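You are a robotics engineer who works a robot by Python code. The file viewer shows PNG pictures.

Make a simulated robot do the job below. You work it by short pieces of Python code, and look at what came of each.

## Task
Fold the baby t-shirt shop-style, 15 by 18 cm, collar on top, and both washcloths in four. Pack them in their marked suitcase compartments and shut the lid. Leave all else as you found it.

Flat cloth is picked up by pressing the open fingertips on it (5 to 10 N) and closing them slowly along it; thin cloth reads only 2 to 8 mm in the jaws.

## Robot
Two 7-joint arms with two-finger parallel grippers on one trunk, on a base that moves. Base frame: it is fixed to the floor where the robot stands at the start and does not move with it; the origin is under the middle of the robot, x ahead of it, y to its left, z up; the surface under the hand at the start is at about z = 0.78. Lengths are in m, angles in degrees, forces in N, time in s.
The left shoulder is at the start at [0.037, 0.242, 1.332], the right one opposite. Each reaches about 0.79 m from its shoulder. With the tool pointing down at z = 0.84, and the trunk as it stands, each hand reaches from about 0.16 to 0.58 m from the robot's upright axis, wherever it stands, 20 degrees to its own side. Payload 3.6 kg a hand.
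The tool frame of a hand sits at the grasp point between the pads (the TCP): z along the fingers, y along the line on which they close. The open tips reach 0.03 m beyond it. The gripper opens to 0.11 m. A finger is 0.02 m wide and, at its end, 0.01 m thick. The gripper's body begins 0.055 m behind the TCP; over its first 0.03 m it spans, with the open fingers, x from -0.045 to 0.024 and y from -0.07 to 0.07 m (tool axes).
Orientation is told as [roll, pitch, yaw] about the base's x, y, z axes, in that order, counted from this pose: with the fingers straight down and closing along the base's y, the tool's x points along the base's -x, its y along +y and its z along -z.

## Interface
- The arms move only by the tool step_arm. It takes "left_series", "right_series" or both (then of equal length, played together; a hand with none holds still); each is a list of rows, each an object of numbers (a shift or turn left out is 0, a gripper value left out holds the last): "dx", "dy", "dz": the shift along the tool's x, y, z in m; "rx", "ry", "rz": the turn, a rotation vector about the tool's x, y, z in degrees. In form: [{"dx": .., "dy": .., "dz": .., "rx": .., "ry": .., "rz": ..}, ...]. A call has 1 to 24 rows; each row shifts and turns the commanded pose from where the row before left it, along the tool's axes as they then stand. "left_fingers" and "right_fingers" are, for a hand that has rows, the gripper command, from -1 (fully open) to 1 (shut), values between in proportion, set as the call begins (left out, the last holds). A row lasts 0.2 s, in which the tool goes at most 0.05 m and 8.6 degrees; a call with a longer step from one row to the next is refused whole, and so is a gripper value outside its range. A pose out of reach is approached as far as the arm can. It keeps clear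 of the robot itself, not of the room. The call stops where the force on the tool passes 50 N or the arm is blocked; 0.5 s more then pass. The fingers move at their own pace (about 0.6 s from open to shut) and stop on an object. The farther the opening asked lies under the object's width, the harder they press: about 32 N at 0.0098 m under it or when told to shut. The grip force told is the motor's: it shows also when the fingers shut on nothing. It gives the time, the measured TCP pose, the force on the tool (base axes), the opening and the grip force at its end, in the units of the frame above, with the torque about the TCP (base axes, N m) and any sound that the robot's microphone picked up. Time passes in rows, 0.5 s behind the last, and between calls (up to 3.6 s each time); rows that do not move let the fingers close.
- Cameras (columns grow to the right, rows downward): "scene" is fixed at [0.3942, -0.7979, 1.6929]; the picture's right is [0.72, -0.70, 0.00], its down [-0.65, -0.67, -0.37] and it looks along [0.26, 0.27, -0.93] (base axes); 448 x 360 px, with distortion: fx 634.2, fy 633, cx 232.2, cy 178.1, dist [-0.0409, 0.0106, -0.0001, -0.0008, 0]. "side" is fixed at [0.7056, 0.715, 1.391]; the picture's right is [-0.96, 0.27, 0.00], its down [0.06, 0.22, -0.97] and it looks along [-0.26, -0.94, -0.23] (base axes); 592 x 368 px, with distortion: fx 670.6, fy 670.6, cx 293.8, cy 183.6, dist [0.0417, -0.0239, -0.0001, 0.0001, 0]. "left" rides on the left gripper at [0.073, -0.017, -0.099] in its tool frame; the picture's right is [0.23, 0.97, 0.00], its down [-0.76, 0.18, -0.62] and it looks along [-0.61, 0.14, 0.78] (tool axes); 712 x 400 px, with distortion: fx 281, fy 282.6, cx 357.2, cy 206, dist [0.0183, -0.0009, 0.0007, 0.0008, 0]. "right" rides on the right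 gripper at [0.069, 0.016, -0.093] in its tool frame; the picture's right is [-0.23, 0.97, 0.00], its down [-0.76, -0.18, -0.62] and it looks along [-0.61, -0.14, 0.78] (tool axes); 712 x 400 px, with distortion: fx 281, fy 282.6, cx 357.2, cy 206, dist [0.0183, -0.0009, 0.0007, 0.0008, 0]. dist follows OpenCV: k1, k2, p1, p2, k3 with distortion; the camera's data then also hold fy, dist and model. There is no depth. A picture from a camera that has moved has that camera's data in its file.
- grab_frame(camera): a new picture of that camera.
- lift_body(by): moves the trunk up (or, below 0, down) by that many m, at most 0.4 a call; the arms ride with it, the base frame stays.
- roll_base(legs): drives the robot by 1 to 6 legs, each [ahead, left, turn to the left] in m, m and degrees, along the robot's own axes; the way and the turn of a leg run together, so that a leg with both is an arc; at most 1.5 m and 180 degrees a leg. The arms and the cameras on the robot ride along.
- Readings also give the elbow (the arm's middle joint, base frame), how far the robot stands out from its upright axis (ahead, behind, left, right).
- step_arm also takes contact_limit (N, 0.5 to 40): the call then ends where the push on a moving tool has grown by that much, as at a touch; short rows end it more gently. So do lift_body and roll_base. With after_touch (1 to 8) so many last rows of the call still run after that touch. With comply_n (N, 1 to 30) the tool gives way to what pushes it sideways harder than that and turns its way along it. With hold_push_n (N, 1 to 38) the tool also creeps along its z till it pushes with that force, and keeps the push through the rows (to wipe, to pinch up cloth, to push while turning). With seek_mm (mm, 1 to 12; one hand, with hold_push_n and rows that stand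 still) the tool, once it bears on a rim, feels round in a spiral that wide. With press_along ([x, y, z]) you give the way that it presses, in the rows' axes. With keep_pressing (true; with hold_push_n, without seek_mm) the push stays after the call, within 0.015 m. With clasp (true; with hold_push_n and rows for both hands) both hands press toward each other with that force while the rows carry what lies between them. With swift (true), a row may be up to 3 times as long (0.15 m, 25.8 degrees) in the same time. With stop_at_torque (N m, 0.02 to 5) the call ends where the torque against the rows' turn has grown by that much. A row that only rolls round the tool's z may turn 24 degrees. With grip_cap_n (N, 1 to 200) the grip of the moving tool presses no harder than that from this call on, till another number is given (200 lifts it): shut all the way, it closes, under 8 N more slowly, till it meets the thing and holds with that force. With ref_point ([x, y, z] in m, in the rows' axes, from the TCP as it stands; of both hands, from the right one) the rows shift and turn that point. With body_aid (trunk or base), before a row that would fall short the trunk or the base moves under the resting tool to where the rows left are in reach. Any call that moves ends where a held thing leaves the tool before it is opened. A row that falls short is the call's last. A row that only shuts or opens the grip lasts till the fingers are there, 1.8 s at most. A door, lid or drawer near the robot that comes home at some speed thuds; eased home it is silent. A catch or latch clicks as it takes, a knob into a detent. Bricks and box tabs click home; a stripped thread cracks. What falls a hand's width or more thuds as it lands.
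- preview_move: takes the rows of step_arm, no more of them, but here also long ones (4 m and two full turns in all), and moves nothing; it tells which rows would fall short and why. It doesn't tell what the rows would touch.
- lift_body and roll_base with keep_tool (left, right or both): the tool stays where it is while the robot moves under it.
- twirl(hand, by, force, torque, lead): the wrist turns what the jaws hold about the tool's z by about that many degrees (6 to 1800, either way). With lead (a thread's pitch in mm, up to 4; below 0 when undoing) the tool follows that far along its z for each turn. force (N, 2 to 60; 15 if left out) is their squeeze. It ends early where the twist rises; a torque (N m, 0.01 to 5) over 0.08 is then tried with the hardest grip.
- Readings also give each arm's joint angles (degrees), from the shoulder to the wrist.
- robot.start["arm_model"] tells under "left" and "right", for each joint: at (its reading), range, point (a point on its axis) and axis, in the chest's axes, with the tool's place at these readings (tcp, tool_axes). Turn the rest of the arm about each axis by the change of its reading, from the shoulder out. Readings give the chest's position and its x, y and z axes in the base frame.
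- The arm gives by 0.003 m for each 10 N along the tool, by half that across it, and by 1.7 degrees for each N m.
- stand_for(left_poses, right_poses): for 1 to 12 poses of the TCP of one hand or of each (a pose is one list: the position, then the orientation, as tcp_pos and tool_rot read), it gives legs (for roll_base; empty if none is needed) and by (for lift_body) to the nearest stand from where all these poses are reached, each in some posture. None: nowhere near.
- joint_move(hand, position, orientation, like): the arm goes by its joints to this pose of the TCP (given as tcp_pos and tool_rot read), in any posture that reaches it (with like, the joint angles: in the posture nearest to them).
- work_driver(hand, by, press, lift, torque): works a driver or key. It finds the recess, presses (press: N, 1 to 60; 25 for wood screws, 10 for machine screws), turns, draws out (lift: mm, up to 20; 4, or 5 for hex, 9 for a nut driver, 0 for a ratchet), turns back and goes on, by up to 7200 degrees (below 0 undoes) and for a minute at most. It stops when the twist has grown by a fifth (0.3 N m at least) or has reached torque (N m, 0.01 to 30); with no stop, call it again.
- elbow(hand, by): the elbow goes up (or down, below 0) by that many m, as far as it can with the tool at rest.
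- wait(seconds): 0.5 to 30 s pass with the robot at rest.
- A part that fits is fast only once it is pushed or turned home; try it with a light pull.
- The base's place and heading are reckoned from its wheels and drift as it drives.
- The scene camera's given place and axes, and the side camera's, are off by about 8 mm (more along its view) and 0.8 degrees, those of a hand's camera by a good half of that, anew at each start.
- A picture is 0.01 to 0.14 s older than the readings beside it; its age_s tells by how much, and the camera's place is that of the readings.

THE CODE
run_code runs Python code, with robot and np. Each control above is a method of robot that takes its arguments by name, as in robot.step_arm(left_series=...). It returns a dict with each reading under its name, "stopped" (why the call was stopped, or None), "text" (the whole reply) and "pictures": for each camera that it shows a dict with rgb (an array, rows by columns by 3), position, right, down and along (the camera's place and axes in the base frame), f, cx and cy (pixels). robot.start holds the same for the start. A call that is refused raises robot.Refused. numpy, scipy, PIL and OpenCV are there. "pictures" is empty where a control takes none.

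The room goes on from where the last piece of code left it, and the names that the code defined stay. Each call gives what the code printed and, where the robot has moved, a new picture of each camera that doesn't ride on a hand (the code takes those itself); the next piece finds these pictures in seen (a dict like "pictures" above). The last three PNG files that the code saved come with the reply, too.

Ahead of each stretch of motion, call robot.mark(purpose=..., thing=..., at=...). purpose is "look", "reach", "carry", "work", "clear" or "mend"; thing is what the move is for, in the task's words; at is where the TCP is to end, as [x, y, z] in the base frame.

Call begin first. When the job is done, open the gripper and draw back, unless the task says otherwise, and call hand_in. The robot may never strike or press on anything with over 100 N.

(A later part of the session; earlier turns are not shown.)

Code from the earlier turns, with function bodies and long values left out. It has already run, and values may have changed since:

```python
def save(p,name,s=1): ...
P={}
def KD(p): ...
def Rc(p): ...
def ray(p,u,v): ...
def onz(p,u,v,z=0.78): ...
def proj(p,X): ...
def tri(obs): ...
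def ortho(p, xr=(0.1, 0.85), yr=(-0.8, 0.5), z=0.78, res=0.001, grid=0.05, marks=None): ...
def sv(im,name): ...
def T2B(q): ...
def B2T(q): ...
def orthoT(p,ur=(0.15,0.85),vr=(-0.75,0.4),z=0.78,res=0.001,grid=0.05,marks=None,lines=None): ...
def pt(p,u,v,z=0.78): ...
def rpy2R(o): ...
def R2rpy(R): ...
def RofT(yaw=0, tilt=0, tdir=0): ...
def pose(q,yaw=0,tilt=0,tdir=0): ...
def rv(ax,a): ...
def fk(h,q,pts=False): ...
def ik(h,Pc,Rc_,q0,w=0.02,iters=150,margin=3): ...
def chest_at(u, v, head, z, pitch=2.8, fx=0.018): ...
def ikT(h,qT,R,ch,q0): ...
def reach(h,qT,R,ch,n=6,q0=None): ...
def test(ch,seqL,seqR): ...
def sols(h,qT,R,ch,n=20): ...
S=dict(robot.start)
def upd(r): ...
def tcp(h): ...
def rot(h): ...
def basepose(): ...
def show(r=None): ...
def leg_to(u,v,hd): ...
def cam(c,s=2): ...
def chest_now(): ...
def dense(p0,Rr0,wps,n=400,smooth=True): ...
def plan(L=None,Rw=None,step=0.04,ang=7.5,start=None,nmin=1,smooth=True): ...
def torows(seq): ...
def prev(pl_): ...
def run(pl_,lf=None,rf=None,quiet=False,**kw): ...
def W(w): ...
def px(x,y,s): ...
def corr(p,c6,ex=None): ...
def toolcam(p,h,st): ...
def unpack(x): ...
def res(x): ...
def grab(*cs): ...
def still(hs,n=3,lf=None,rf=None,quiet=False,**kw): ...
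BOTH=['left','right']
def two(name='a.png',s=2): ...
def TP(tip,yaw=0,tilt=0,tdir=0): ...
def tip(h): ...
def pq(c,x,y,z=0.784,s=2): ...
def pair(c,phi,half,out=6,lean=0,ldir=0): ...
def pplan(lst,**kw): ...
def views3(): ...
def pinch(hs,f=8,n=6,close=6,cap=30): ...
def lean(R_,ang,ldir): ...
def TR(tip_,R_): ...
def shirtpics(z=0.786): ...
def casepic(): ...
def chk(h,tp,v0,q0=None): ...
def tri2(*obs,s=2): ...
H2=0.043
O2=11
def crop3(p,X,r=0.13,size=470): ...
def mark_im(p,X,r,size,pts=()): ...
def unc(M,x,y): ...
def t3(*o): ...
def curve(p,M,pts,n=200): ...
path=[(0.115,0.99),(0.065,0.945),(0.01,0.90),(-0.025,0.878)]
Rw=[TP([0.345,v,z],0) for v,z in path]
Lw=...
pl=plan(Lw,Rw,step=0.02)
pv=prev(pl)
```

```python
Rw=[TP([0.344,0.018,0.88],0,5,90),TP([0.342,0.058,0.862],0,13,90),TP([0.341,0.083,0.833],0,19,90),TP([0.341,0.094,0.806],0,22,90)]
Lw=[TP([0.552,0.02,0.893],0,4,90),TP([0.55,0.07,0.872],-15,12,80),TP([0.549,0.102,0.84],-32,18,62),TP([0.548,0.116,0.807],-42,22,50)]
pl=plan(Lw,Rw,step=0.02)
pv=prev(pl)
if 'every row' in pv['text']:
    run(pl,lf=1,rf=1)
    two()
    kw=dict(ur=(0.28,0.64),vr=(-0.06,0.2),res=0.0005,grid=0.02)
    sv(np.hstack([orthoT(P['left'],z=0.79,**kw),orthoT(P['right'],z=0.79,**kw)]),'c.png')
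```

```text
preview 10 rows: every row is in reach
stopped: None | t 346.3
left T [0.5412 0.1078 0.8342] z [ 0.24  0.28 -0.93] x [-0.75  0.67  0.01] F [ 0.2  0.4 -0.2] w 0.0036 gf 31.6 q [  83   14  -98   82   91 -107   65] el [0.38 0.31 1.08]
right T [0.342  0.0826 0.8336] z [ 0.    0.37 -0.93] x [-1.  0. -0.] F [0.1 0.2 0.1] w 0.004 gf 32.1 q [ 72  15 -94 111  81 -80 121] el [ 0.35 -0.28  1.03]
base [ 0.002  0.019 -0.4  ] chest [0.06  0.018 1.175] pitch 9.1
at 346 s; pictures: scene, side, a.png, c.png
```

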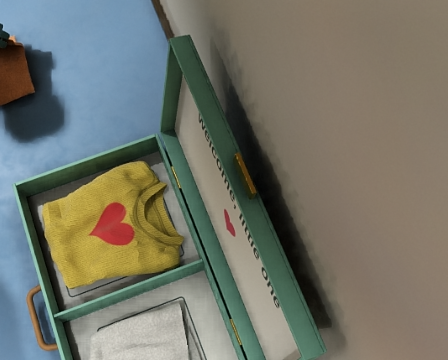

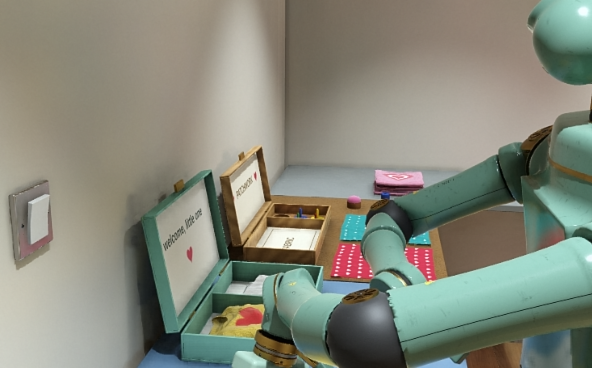

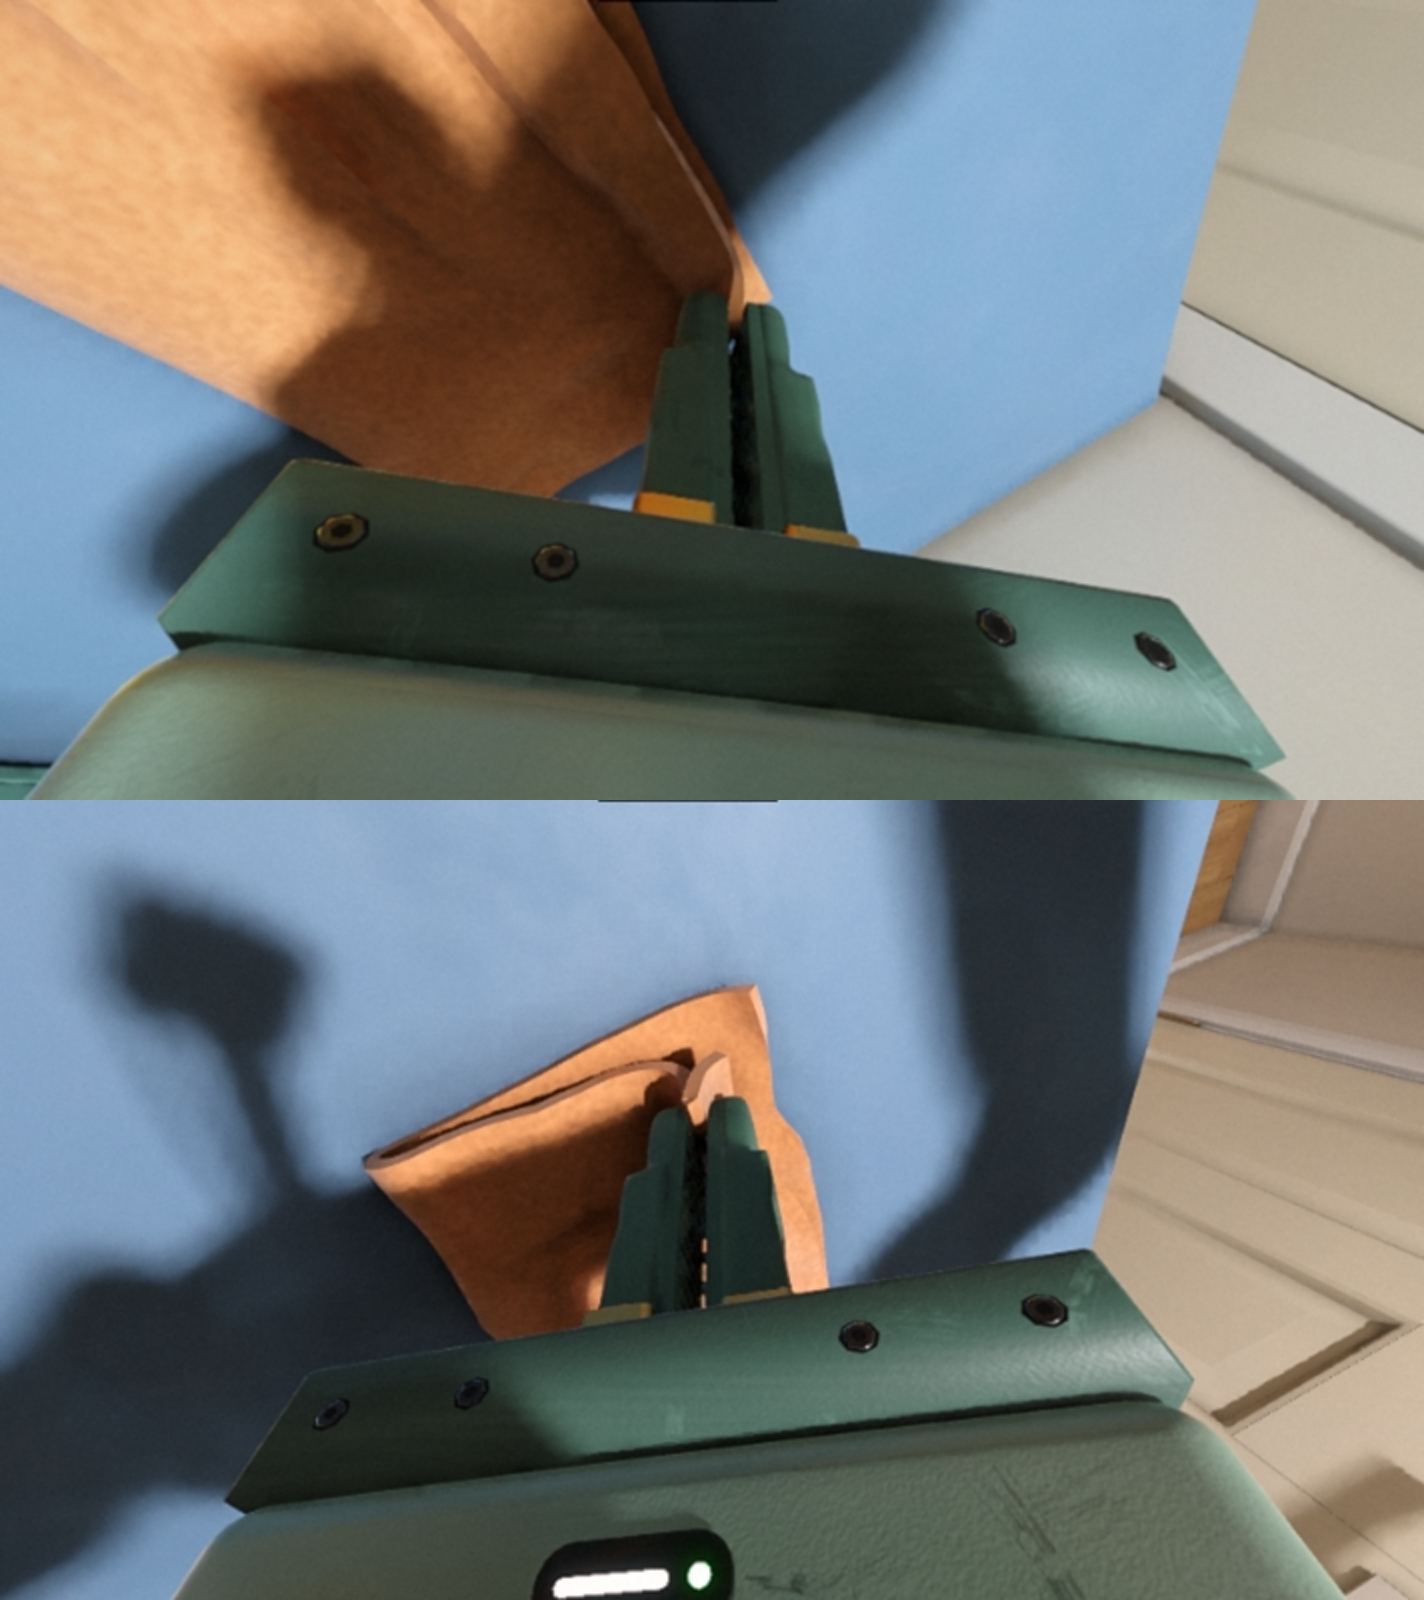

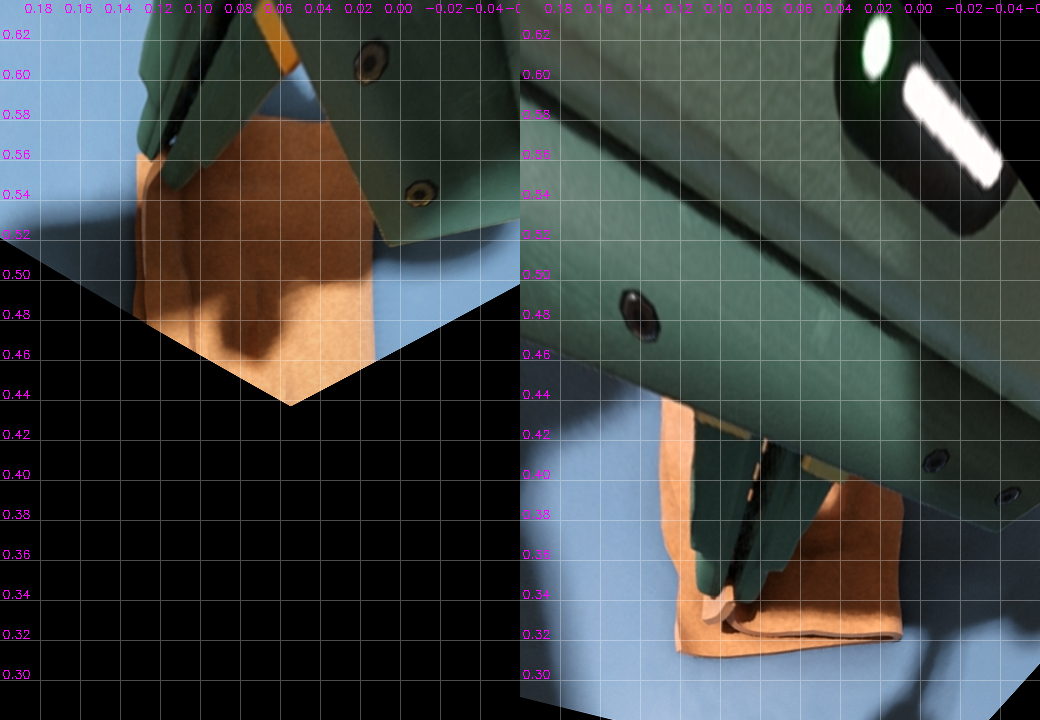

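```python
run(plan([TP([0.539,0.117,0.806],-42,22,50)],[TP([0.332,0.094,0.805],0,22,90)],step=0.006),lf=1,rf=1,quiet=True)
robot.mark(purpose='clear',thing='orange washcloth',at=list(T2B([0.36,0.04,0.90])))
still(BOTH,2,lf=W(0.04),rf=W(0.04),quiet=True)
Lw=[TP([0.536,0.114,0.826],-42,20,50),TP([0.51,0.13,0.89],-70,5,50)]
Rw=[TP([0.332,0.09,0.825],0,20,90),TP([0.365,0.035,0.89],35,8,90)]
pl=plan(Lw,Rw,step=0.025)
pv=prev(pl)
if 'every row' in pv['text']:
    run(pl)
    two()
    kw=dict(ur=(0.28,0.60),vr=(-0.04,0.18),res=0.0004,grid=0.02)
    sv(np.hstack([orthoT(P['left'],z=0.79,**kw),orthoT(P['right'],z=0.79,**kw)]),'c.png')
```

```text
preview 6 rows: every row is in reach
stopped: None | t 349.7
left T [0.5089 0.1273 0.9193] z [ 0.06  0.07 -1.  ] x [-0.34  0.94  0.04] F [ 0.2  0.1 -0.1] w 0.0404 gf 0.0 q [  89   27  -88   96  112 -111   35] el [0.37 0.37 1.12]
right T [0.3646 0.0308 0.92  ] z [ 0.01  0.14 -0.99] x [-0.82 -0.57 -0.08] F [ 0.1 -0.1  0.1] w 0.0398 gf 0.2 q [ 90  16 -94 115 107 -96  94] el [ 0.38 -0.28  1.12]
base [ 0.002  0.019 -0.4  ] chest [0.06  0.018 1.175] pitch 9.1
at 350 s; pictures: scene, side, a.png, c.png
```

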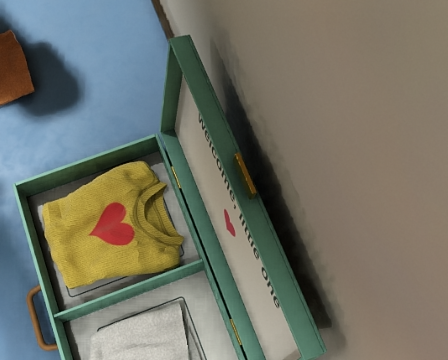

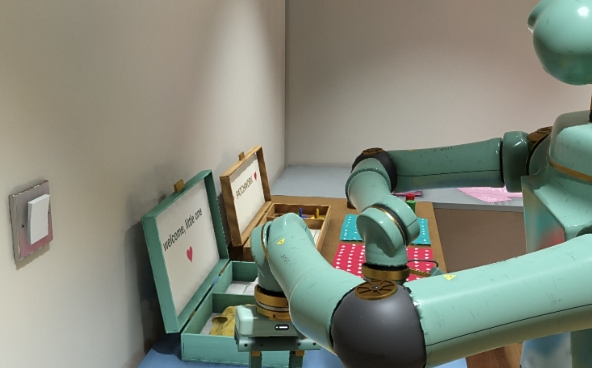

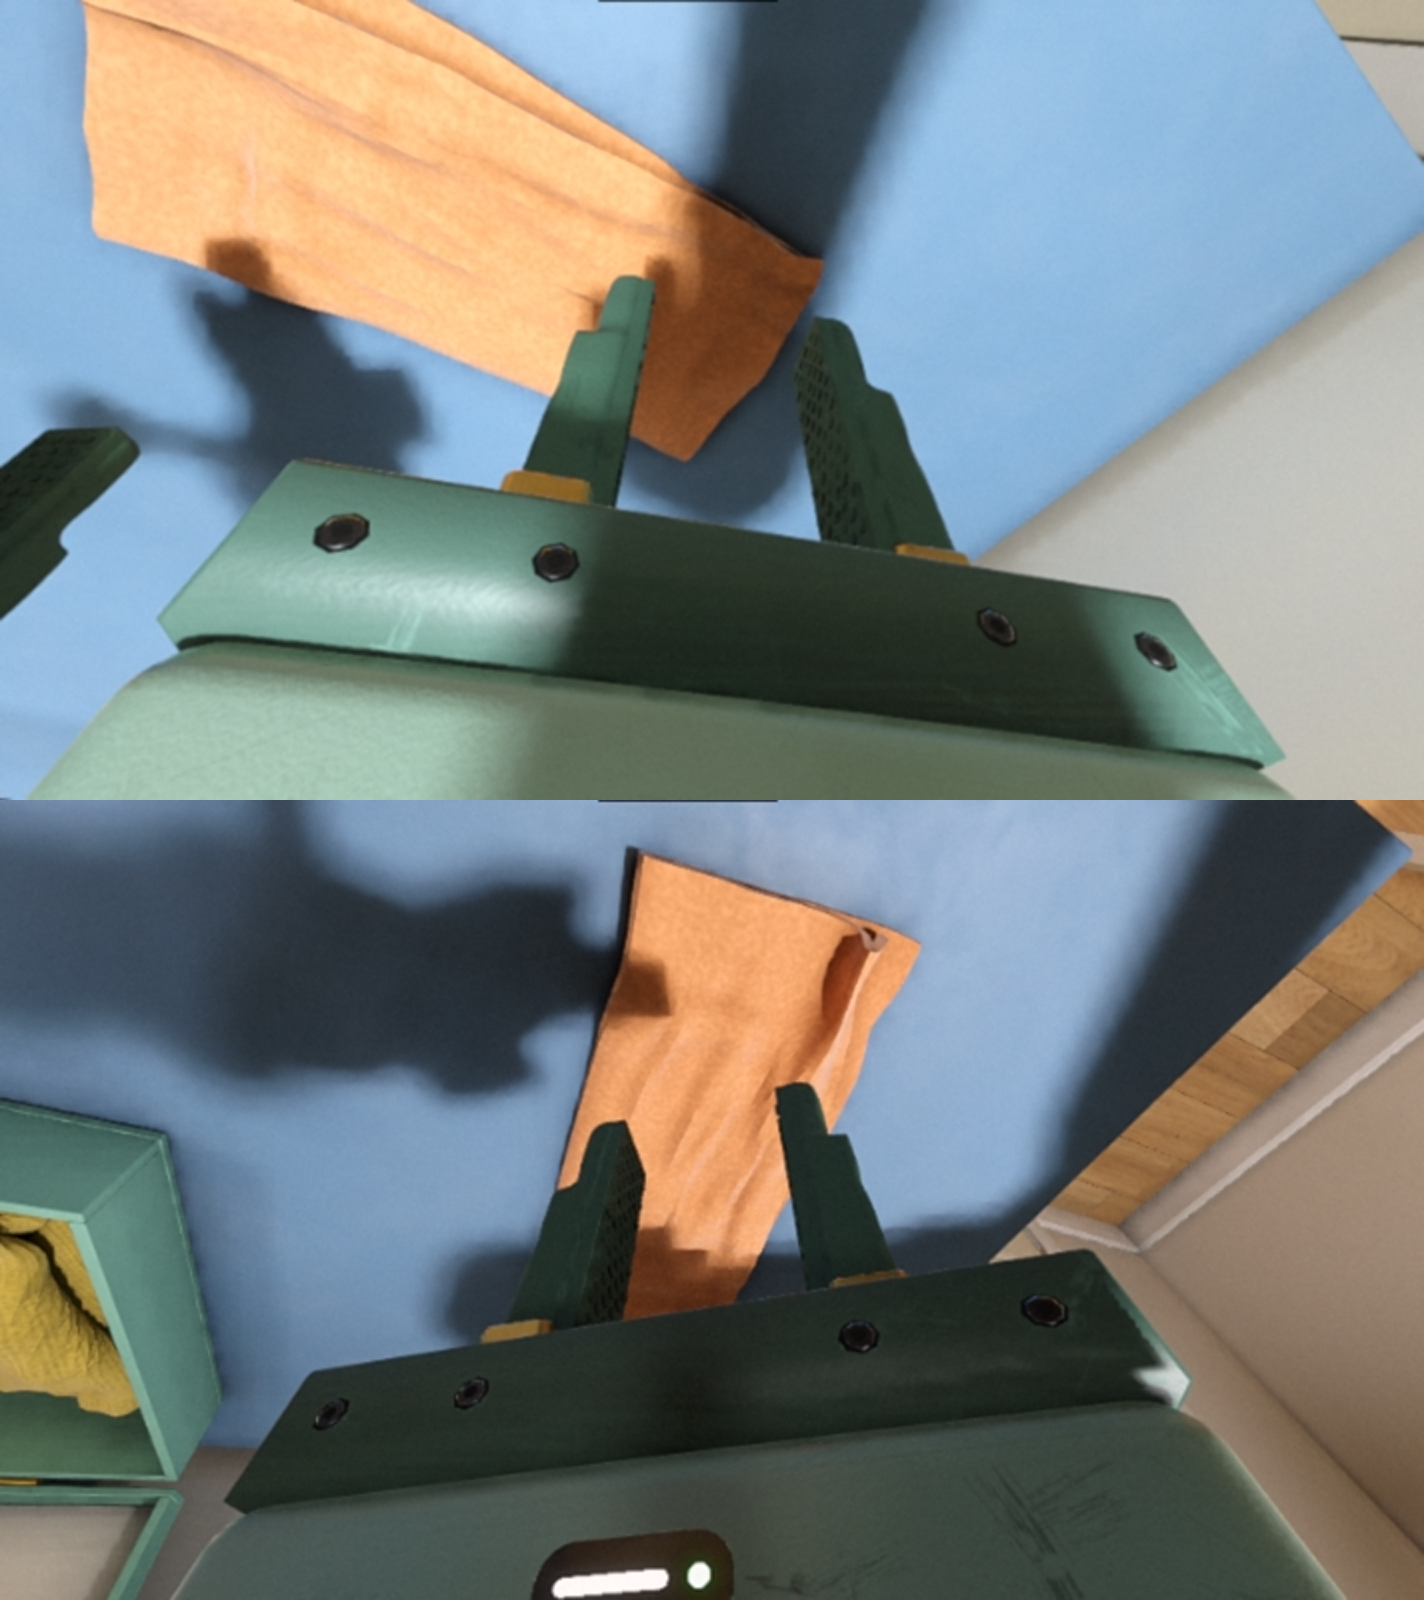

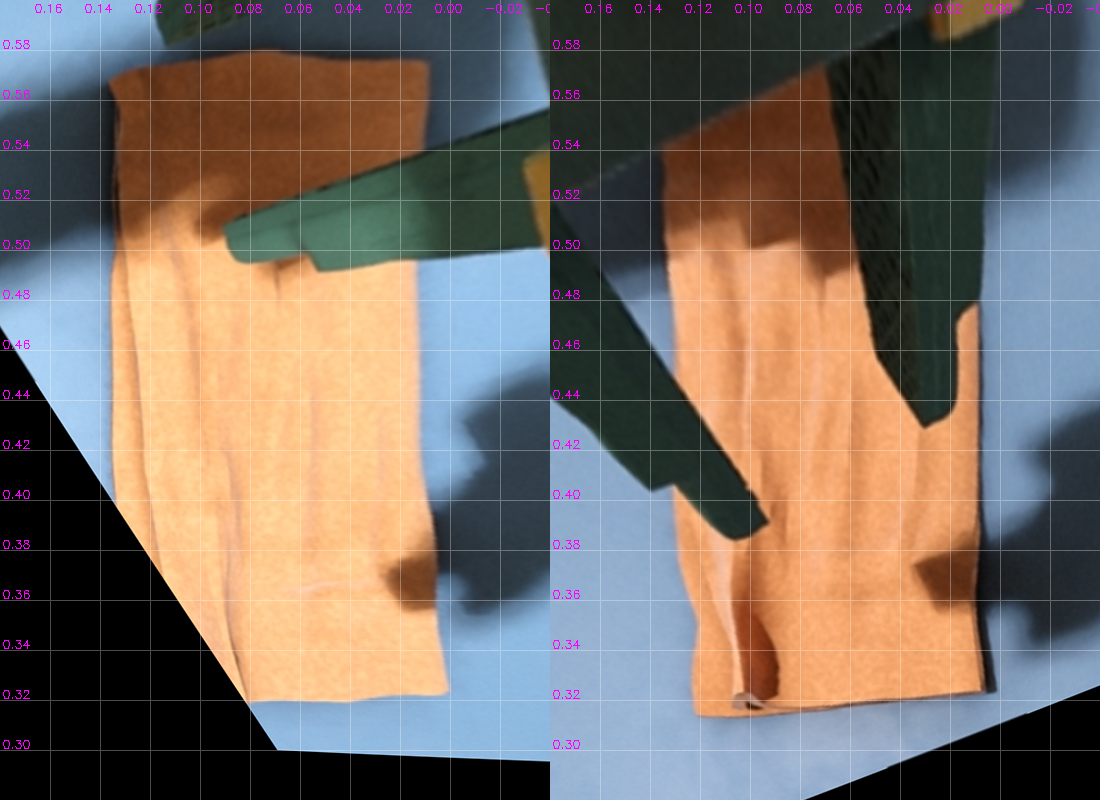

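```python
robot.mark(purpose='reach',thing='orange washcloth middle line',at=list(T2B([0.445,0.11,0.815])))
pl=pplan([([0.444,0.07,0.865],75,0.06,7),([0.445,0.0675,0.835],90,0.045,O2),([0.445,0.0675,0.798],90,H2,O2)],step=0.03)
pv=prev(pl)
if 'every row' in pv['text']:
    run(pl,lf=W(0.045),rf=W(0.045))
    two()
    kw=dict(ur=(0.28,0.60),vr=(-0.04,0.18),res=0.0004,grid=0.02)
    sv(np.hstack([orthoT(P['left'],z=0.79,**kw),orthoT(P['right'],z=0.79,**kw)]),'c.png')
    print(tip('left'),tip('right'))
```

```text
preview 9 rows: every row is in reach
stopped: None | t 352.0
left T [0.4446 0.116  0.8282] z [-0.01 -0.19 -0.98] x [-0.01  0.98 -0.19] F [0.6 0.2 0.1] w 0.0444 gf 0.1 q [ 68  34 -80 105  96 -94   7] el [0.32 0.41 1.04]
right T [0.4454 0.0187 0.8272] z [-0.    0.19 -0.98] x [ 0.   -0.98 -0.19] F [ 0.2 -0.   0.1] w 0.0448 gf 0.2 q [ 72  18 -85  95  95 -94  14] el [ 0.35 -0.29  1.03]
base [ 0.002  0.019 -0.4  ] chest [0.06  0.018 1.175] pitch 9.2
[0.44441793 0.1103721  0.79874236] [0.44525008 0.02432911 0.79774142]
at 352 s; pictures: scene, side, a.png, c.png
```

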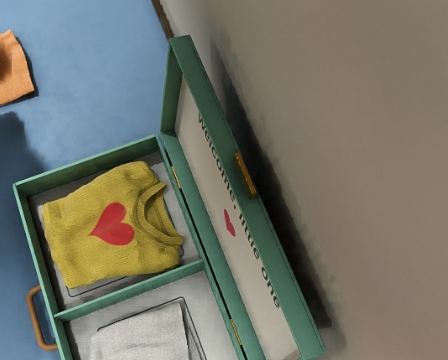

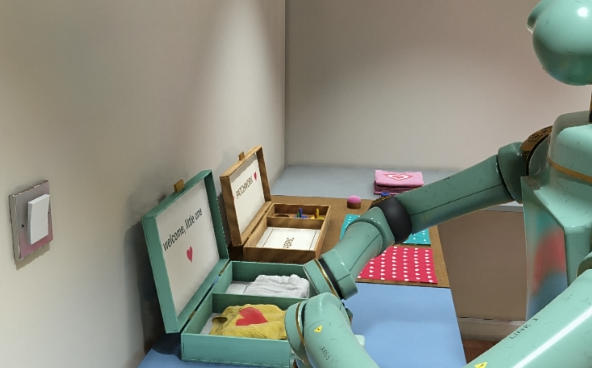

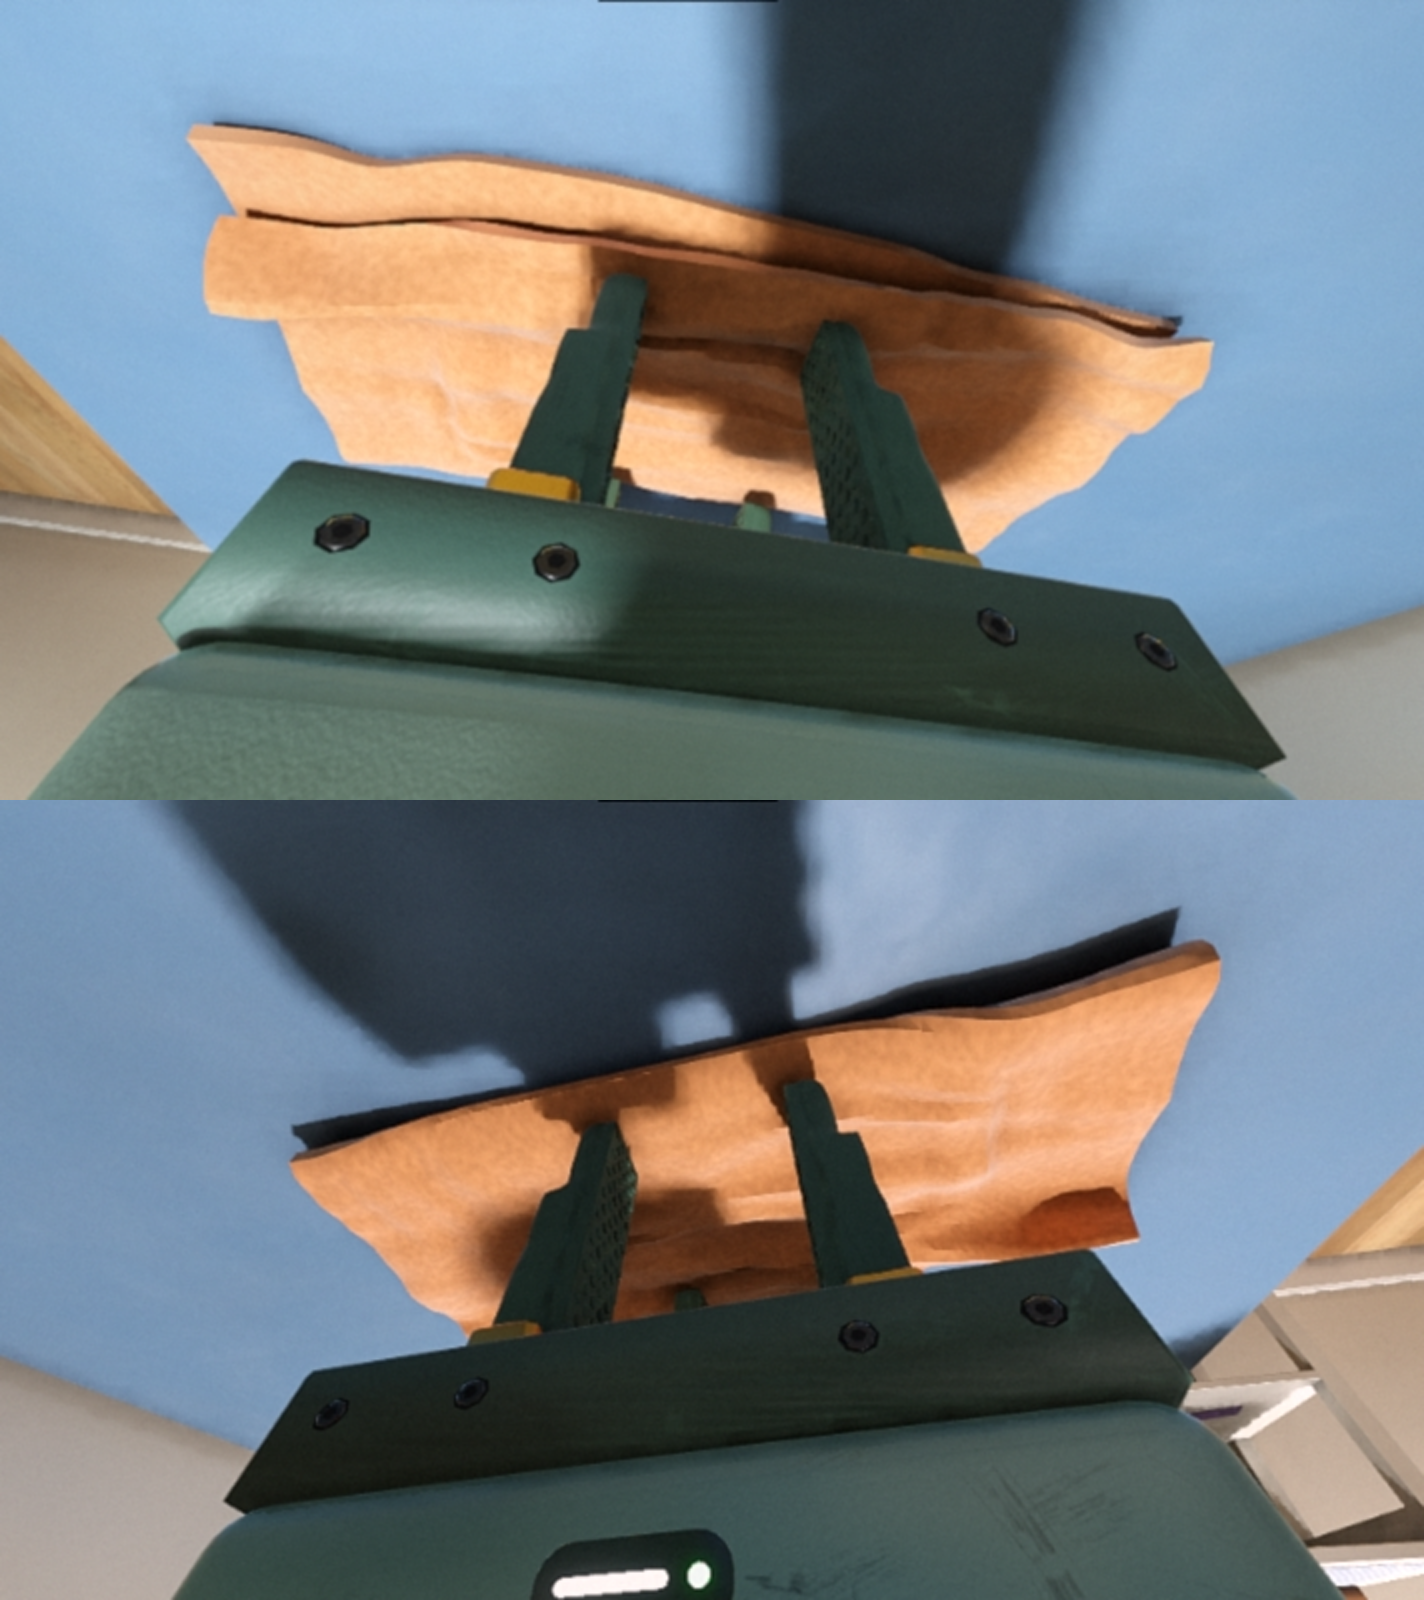

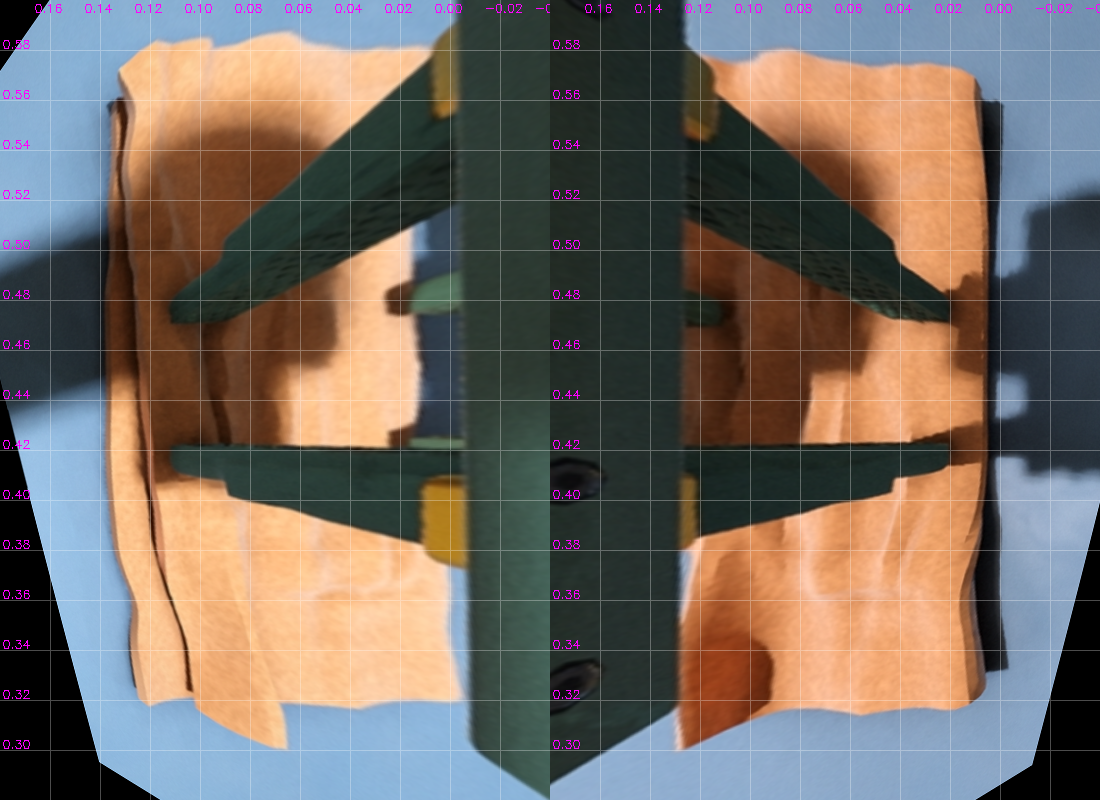

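```python
run(pplan([([0.445,0.0675,0.791],90,H2-0.001,O2)],step=0.012),quiet=True)
r=still(BOTH,4,hold_push_n=9,quiet=True); print(S['left_contact_force'],S['right_contact_force'])
if min(S[h_+'_contact_force'][2] for h_ in BOTH)<7: r=still(BOTH,3,hold_push_n=9,quiet=True); print(S['left_contact_force'],S['right_contact_force'])
still(BOTH,4,lf=1,rf=1,hold_push_n=9,grip_cap_n=30)
two('b.png')
hh=np.linalg.norm(tip('left')-tip('right'))/2+0.0005; print(hh)
if min(S['left_grip_width'],S['right_grip_width'])>0.003:
    robot.mark(purpose='work',thing='fold orange washcloth in four',at=list(T2B([0.44,0.06,1.0])))
    pl=pplan([([0.445,0.0675,0.84],90,hh,O2),([0.445,0.06,0.92],90,hh,O2),([0.445,0.02,0.975],90,hh,O2)],step=0.03)
    pv=prev(pl)
    if 'every row' in pv['text']:
        run(pl,lf=1,rf=1)
        two()
```

```text
[1.7, 2.8, 7.7] [0.3, -1.8, 8.1]
stopped: None | t 355.8
left T [0.4453 0.1132 0.819 ] z [ 0.01 -0.19 -0.98] x [ 0.    0.98 -0.19] F [1.7 0.9 8.8] w 0.0074 gf 25.7 q [ 67  34 -80 104  94 -93   6] el [0.32 0.41 1.03]
right T [0.4444 0.0217 0.8149] z [ 0.    0.2  -0.98] x [-0.   -0.98 -0.2 ] F [-0.8 -1.  10.8] w 0.008 gf 25.9 q [ 70  17 -85  94  92 -92  13] el [ 0.35 -0.29  1.02]
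base [ 0.002  0.019 -0.4  ] chest [0.059 0.018 1.174] pitch 9.1
0.0404621570739707
preview 7 rows: every row is in reach
stopped: None | t 357.6
left T [0.4448 0.0672 1.0007] z [-0.   -0.19 -0.98] x [-0.    0.98 -0.19] F [ 0.6 -0.8 -0.3] w 0.007 gf 24.9 q [  93   28  -80  109  123 -106   24] el [0.37 0.38 1.14]
right T [ 0.4453 -0.0252  1.0014] z [-0.    0.19 -0.98] x [ 0.   -0.98 -0.19] F [-0.4  1.7 -0.5] w 0.0078 gf 24.5 q [  94   26  -80  108  123 -106   24] el [ 0.37 -0.34  1.15]
base [ 0.002  0.019 -0.4  ] chest [0.06  0.018 1.174] pitch 9.2
at 358 s; pictures: scene, side, b.png, a.png
```

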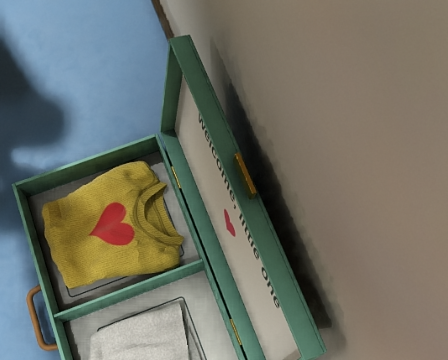

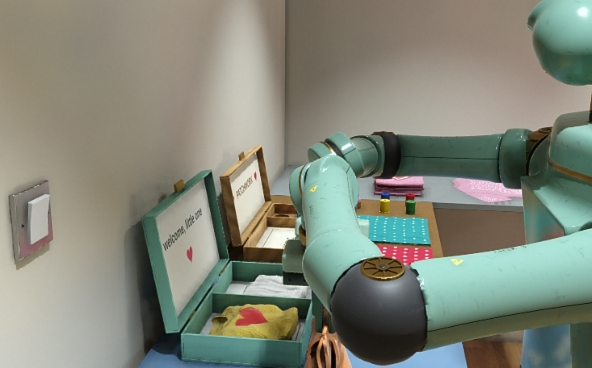

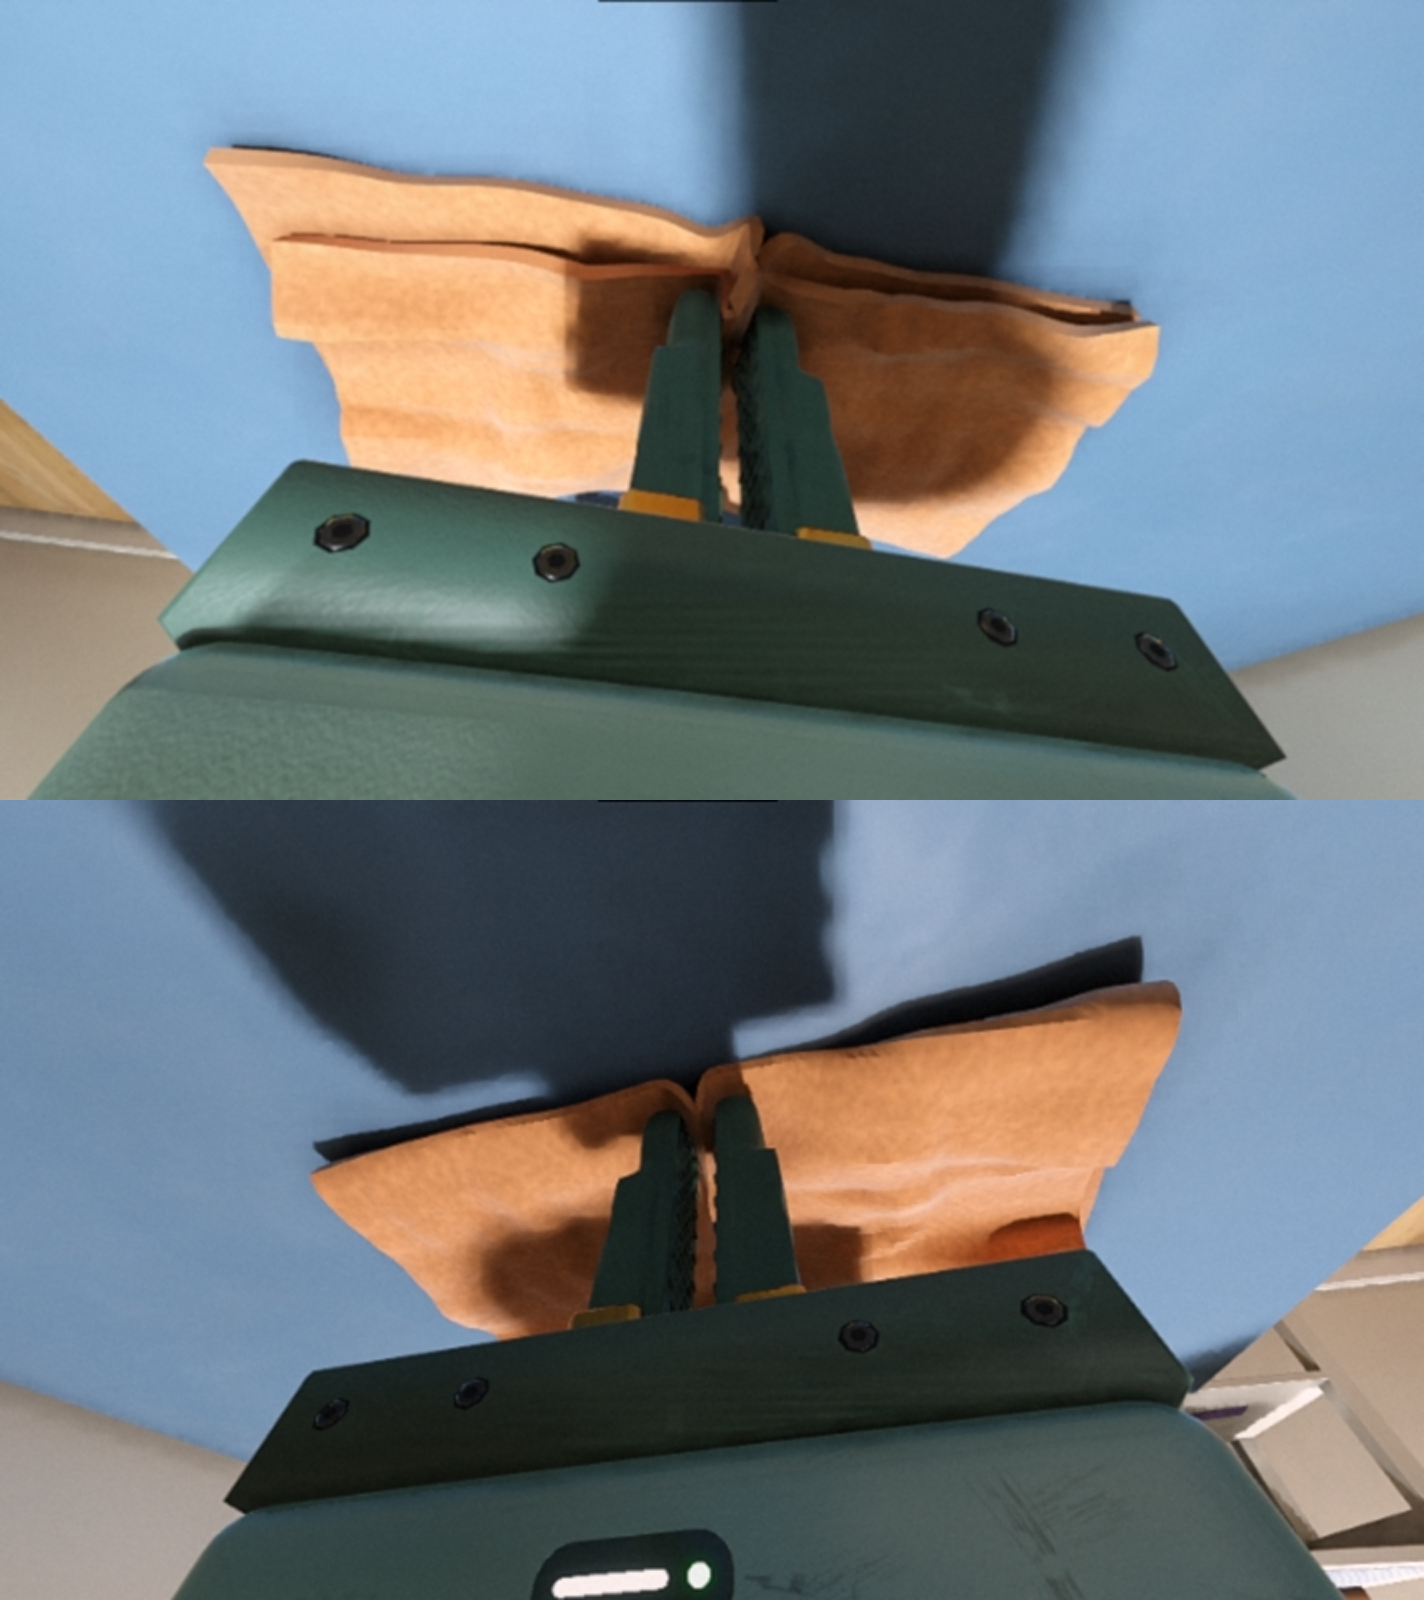

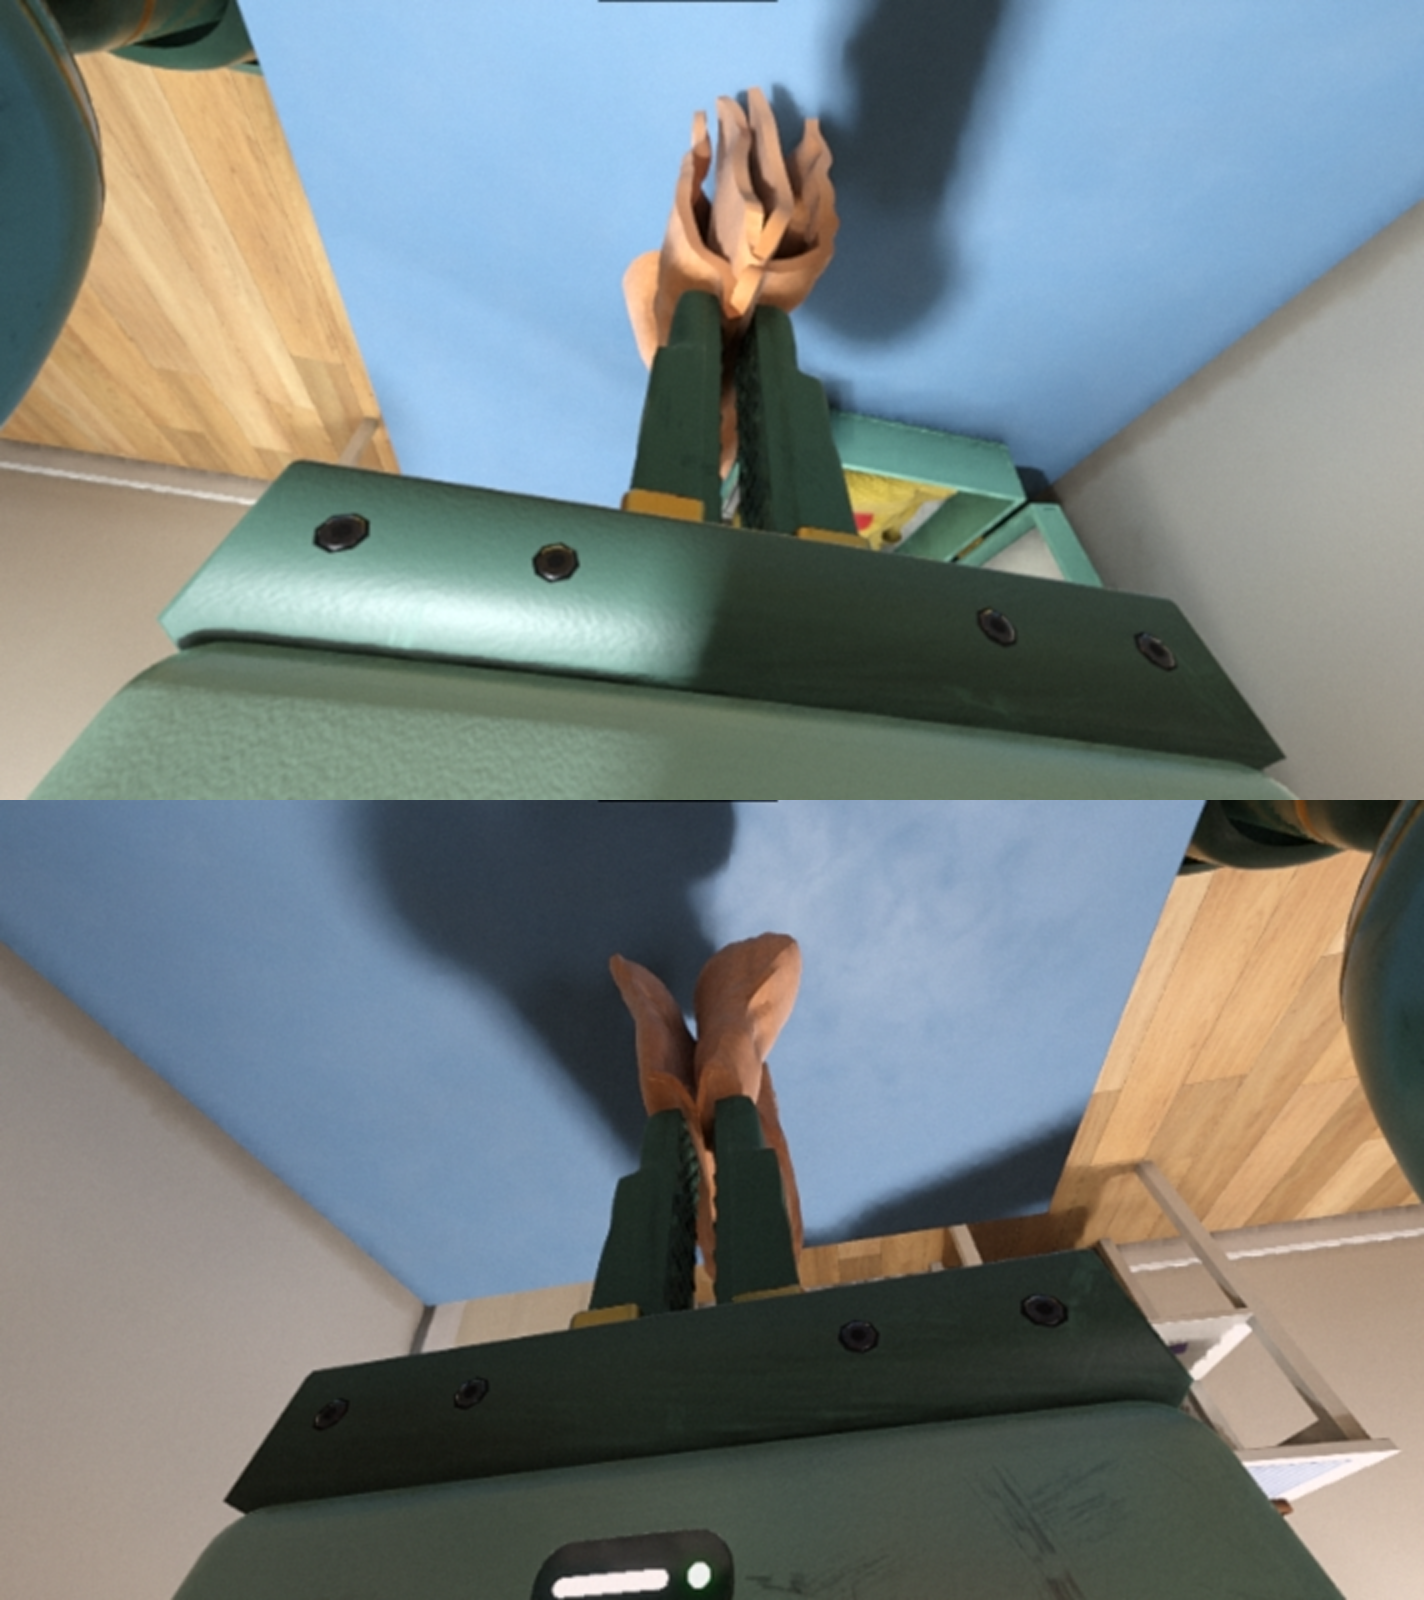

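```python
robot.mark(purpose='carry',thing='orange washcloth to its compartment',at=list(T2B([0.555,-0.41,0.865])))
r=upd(robot.roll_base(legs=[leg_to(0.0,-0.37,0)])); show(r)
views3()
kw=dict(ur=(0.46,0.76),vr=(-0.60,-0.32),res=0.0005,grid=0.02)
sv(np.hstack([orthoT(P['left'],z=0.785,**kw),orthoT(P['right'],z=0.785,**kw)]),'c.png')
```

```text
stopped: None | t 360.4
left T [ 0.4438 -0.3198  1.    ] z [-0.   -0.2  -0.98] x [-0.    0.98 -0.2 ] F [ 0.3 -2.   0.3] w 0.007 gf 24.7 q [  93   28  -80  109  123 -106   24] el [ 0.37 -0.01  1.14]
right T [ 0.4442 -0.4127  1.0009] z [-0.    0.19 -0.98] x [ 0.   -0.98 -0.19] F [-0.3  2.4 -0.8] w 0.0078 gf 24.6 q [  94   26  -80  108  123 -106   24] el [ 0.37 -0.73  1.15]
base [ 0.005 -0.374 -0.3  ] chest [ 0.059 -0.37   1.174] pitch 9.2
at 361 s; pictures: scene, side, a.png, b.png, c.png
```

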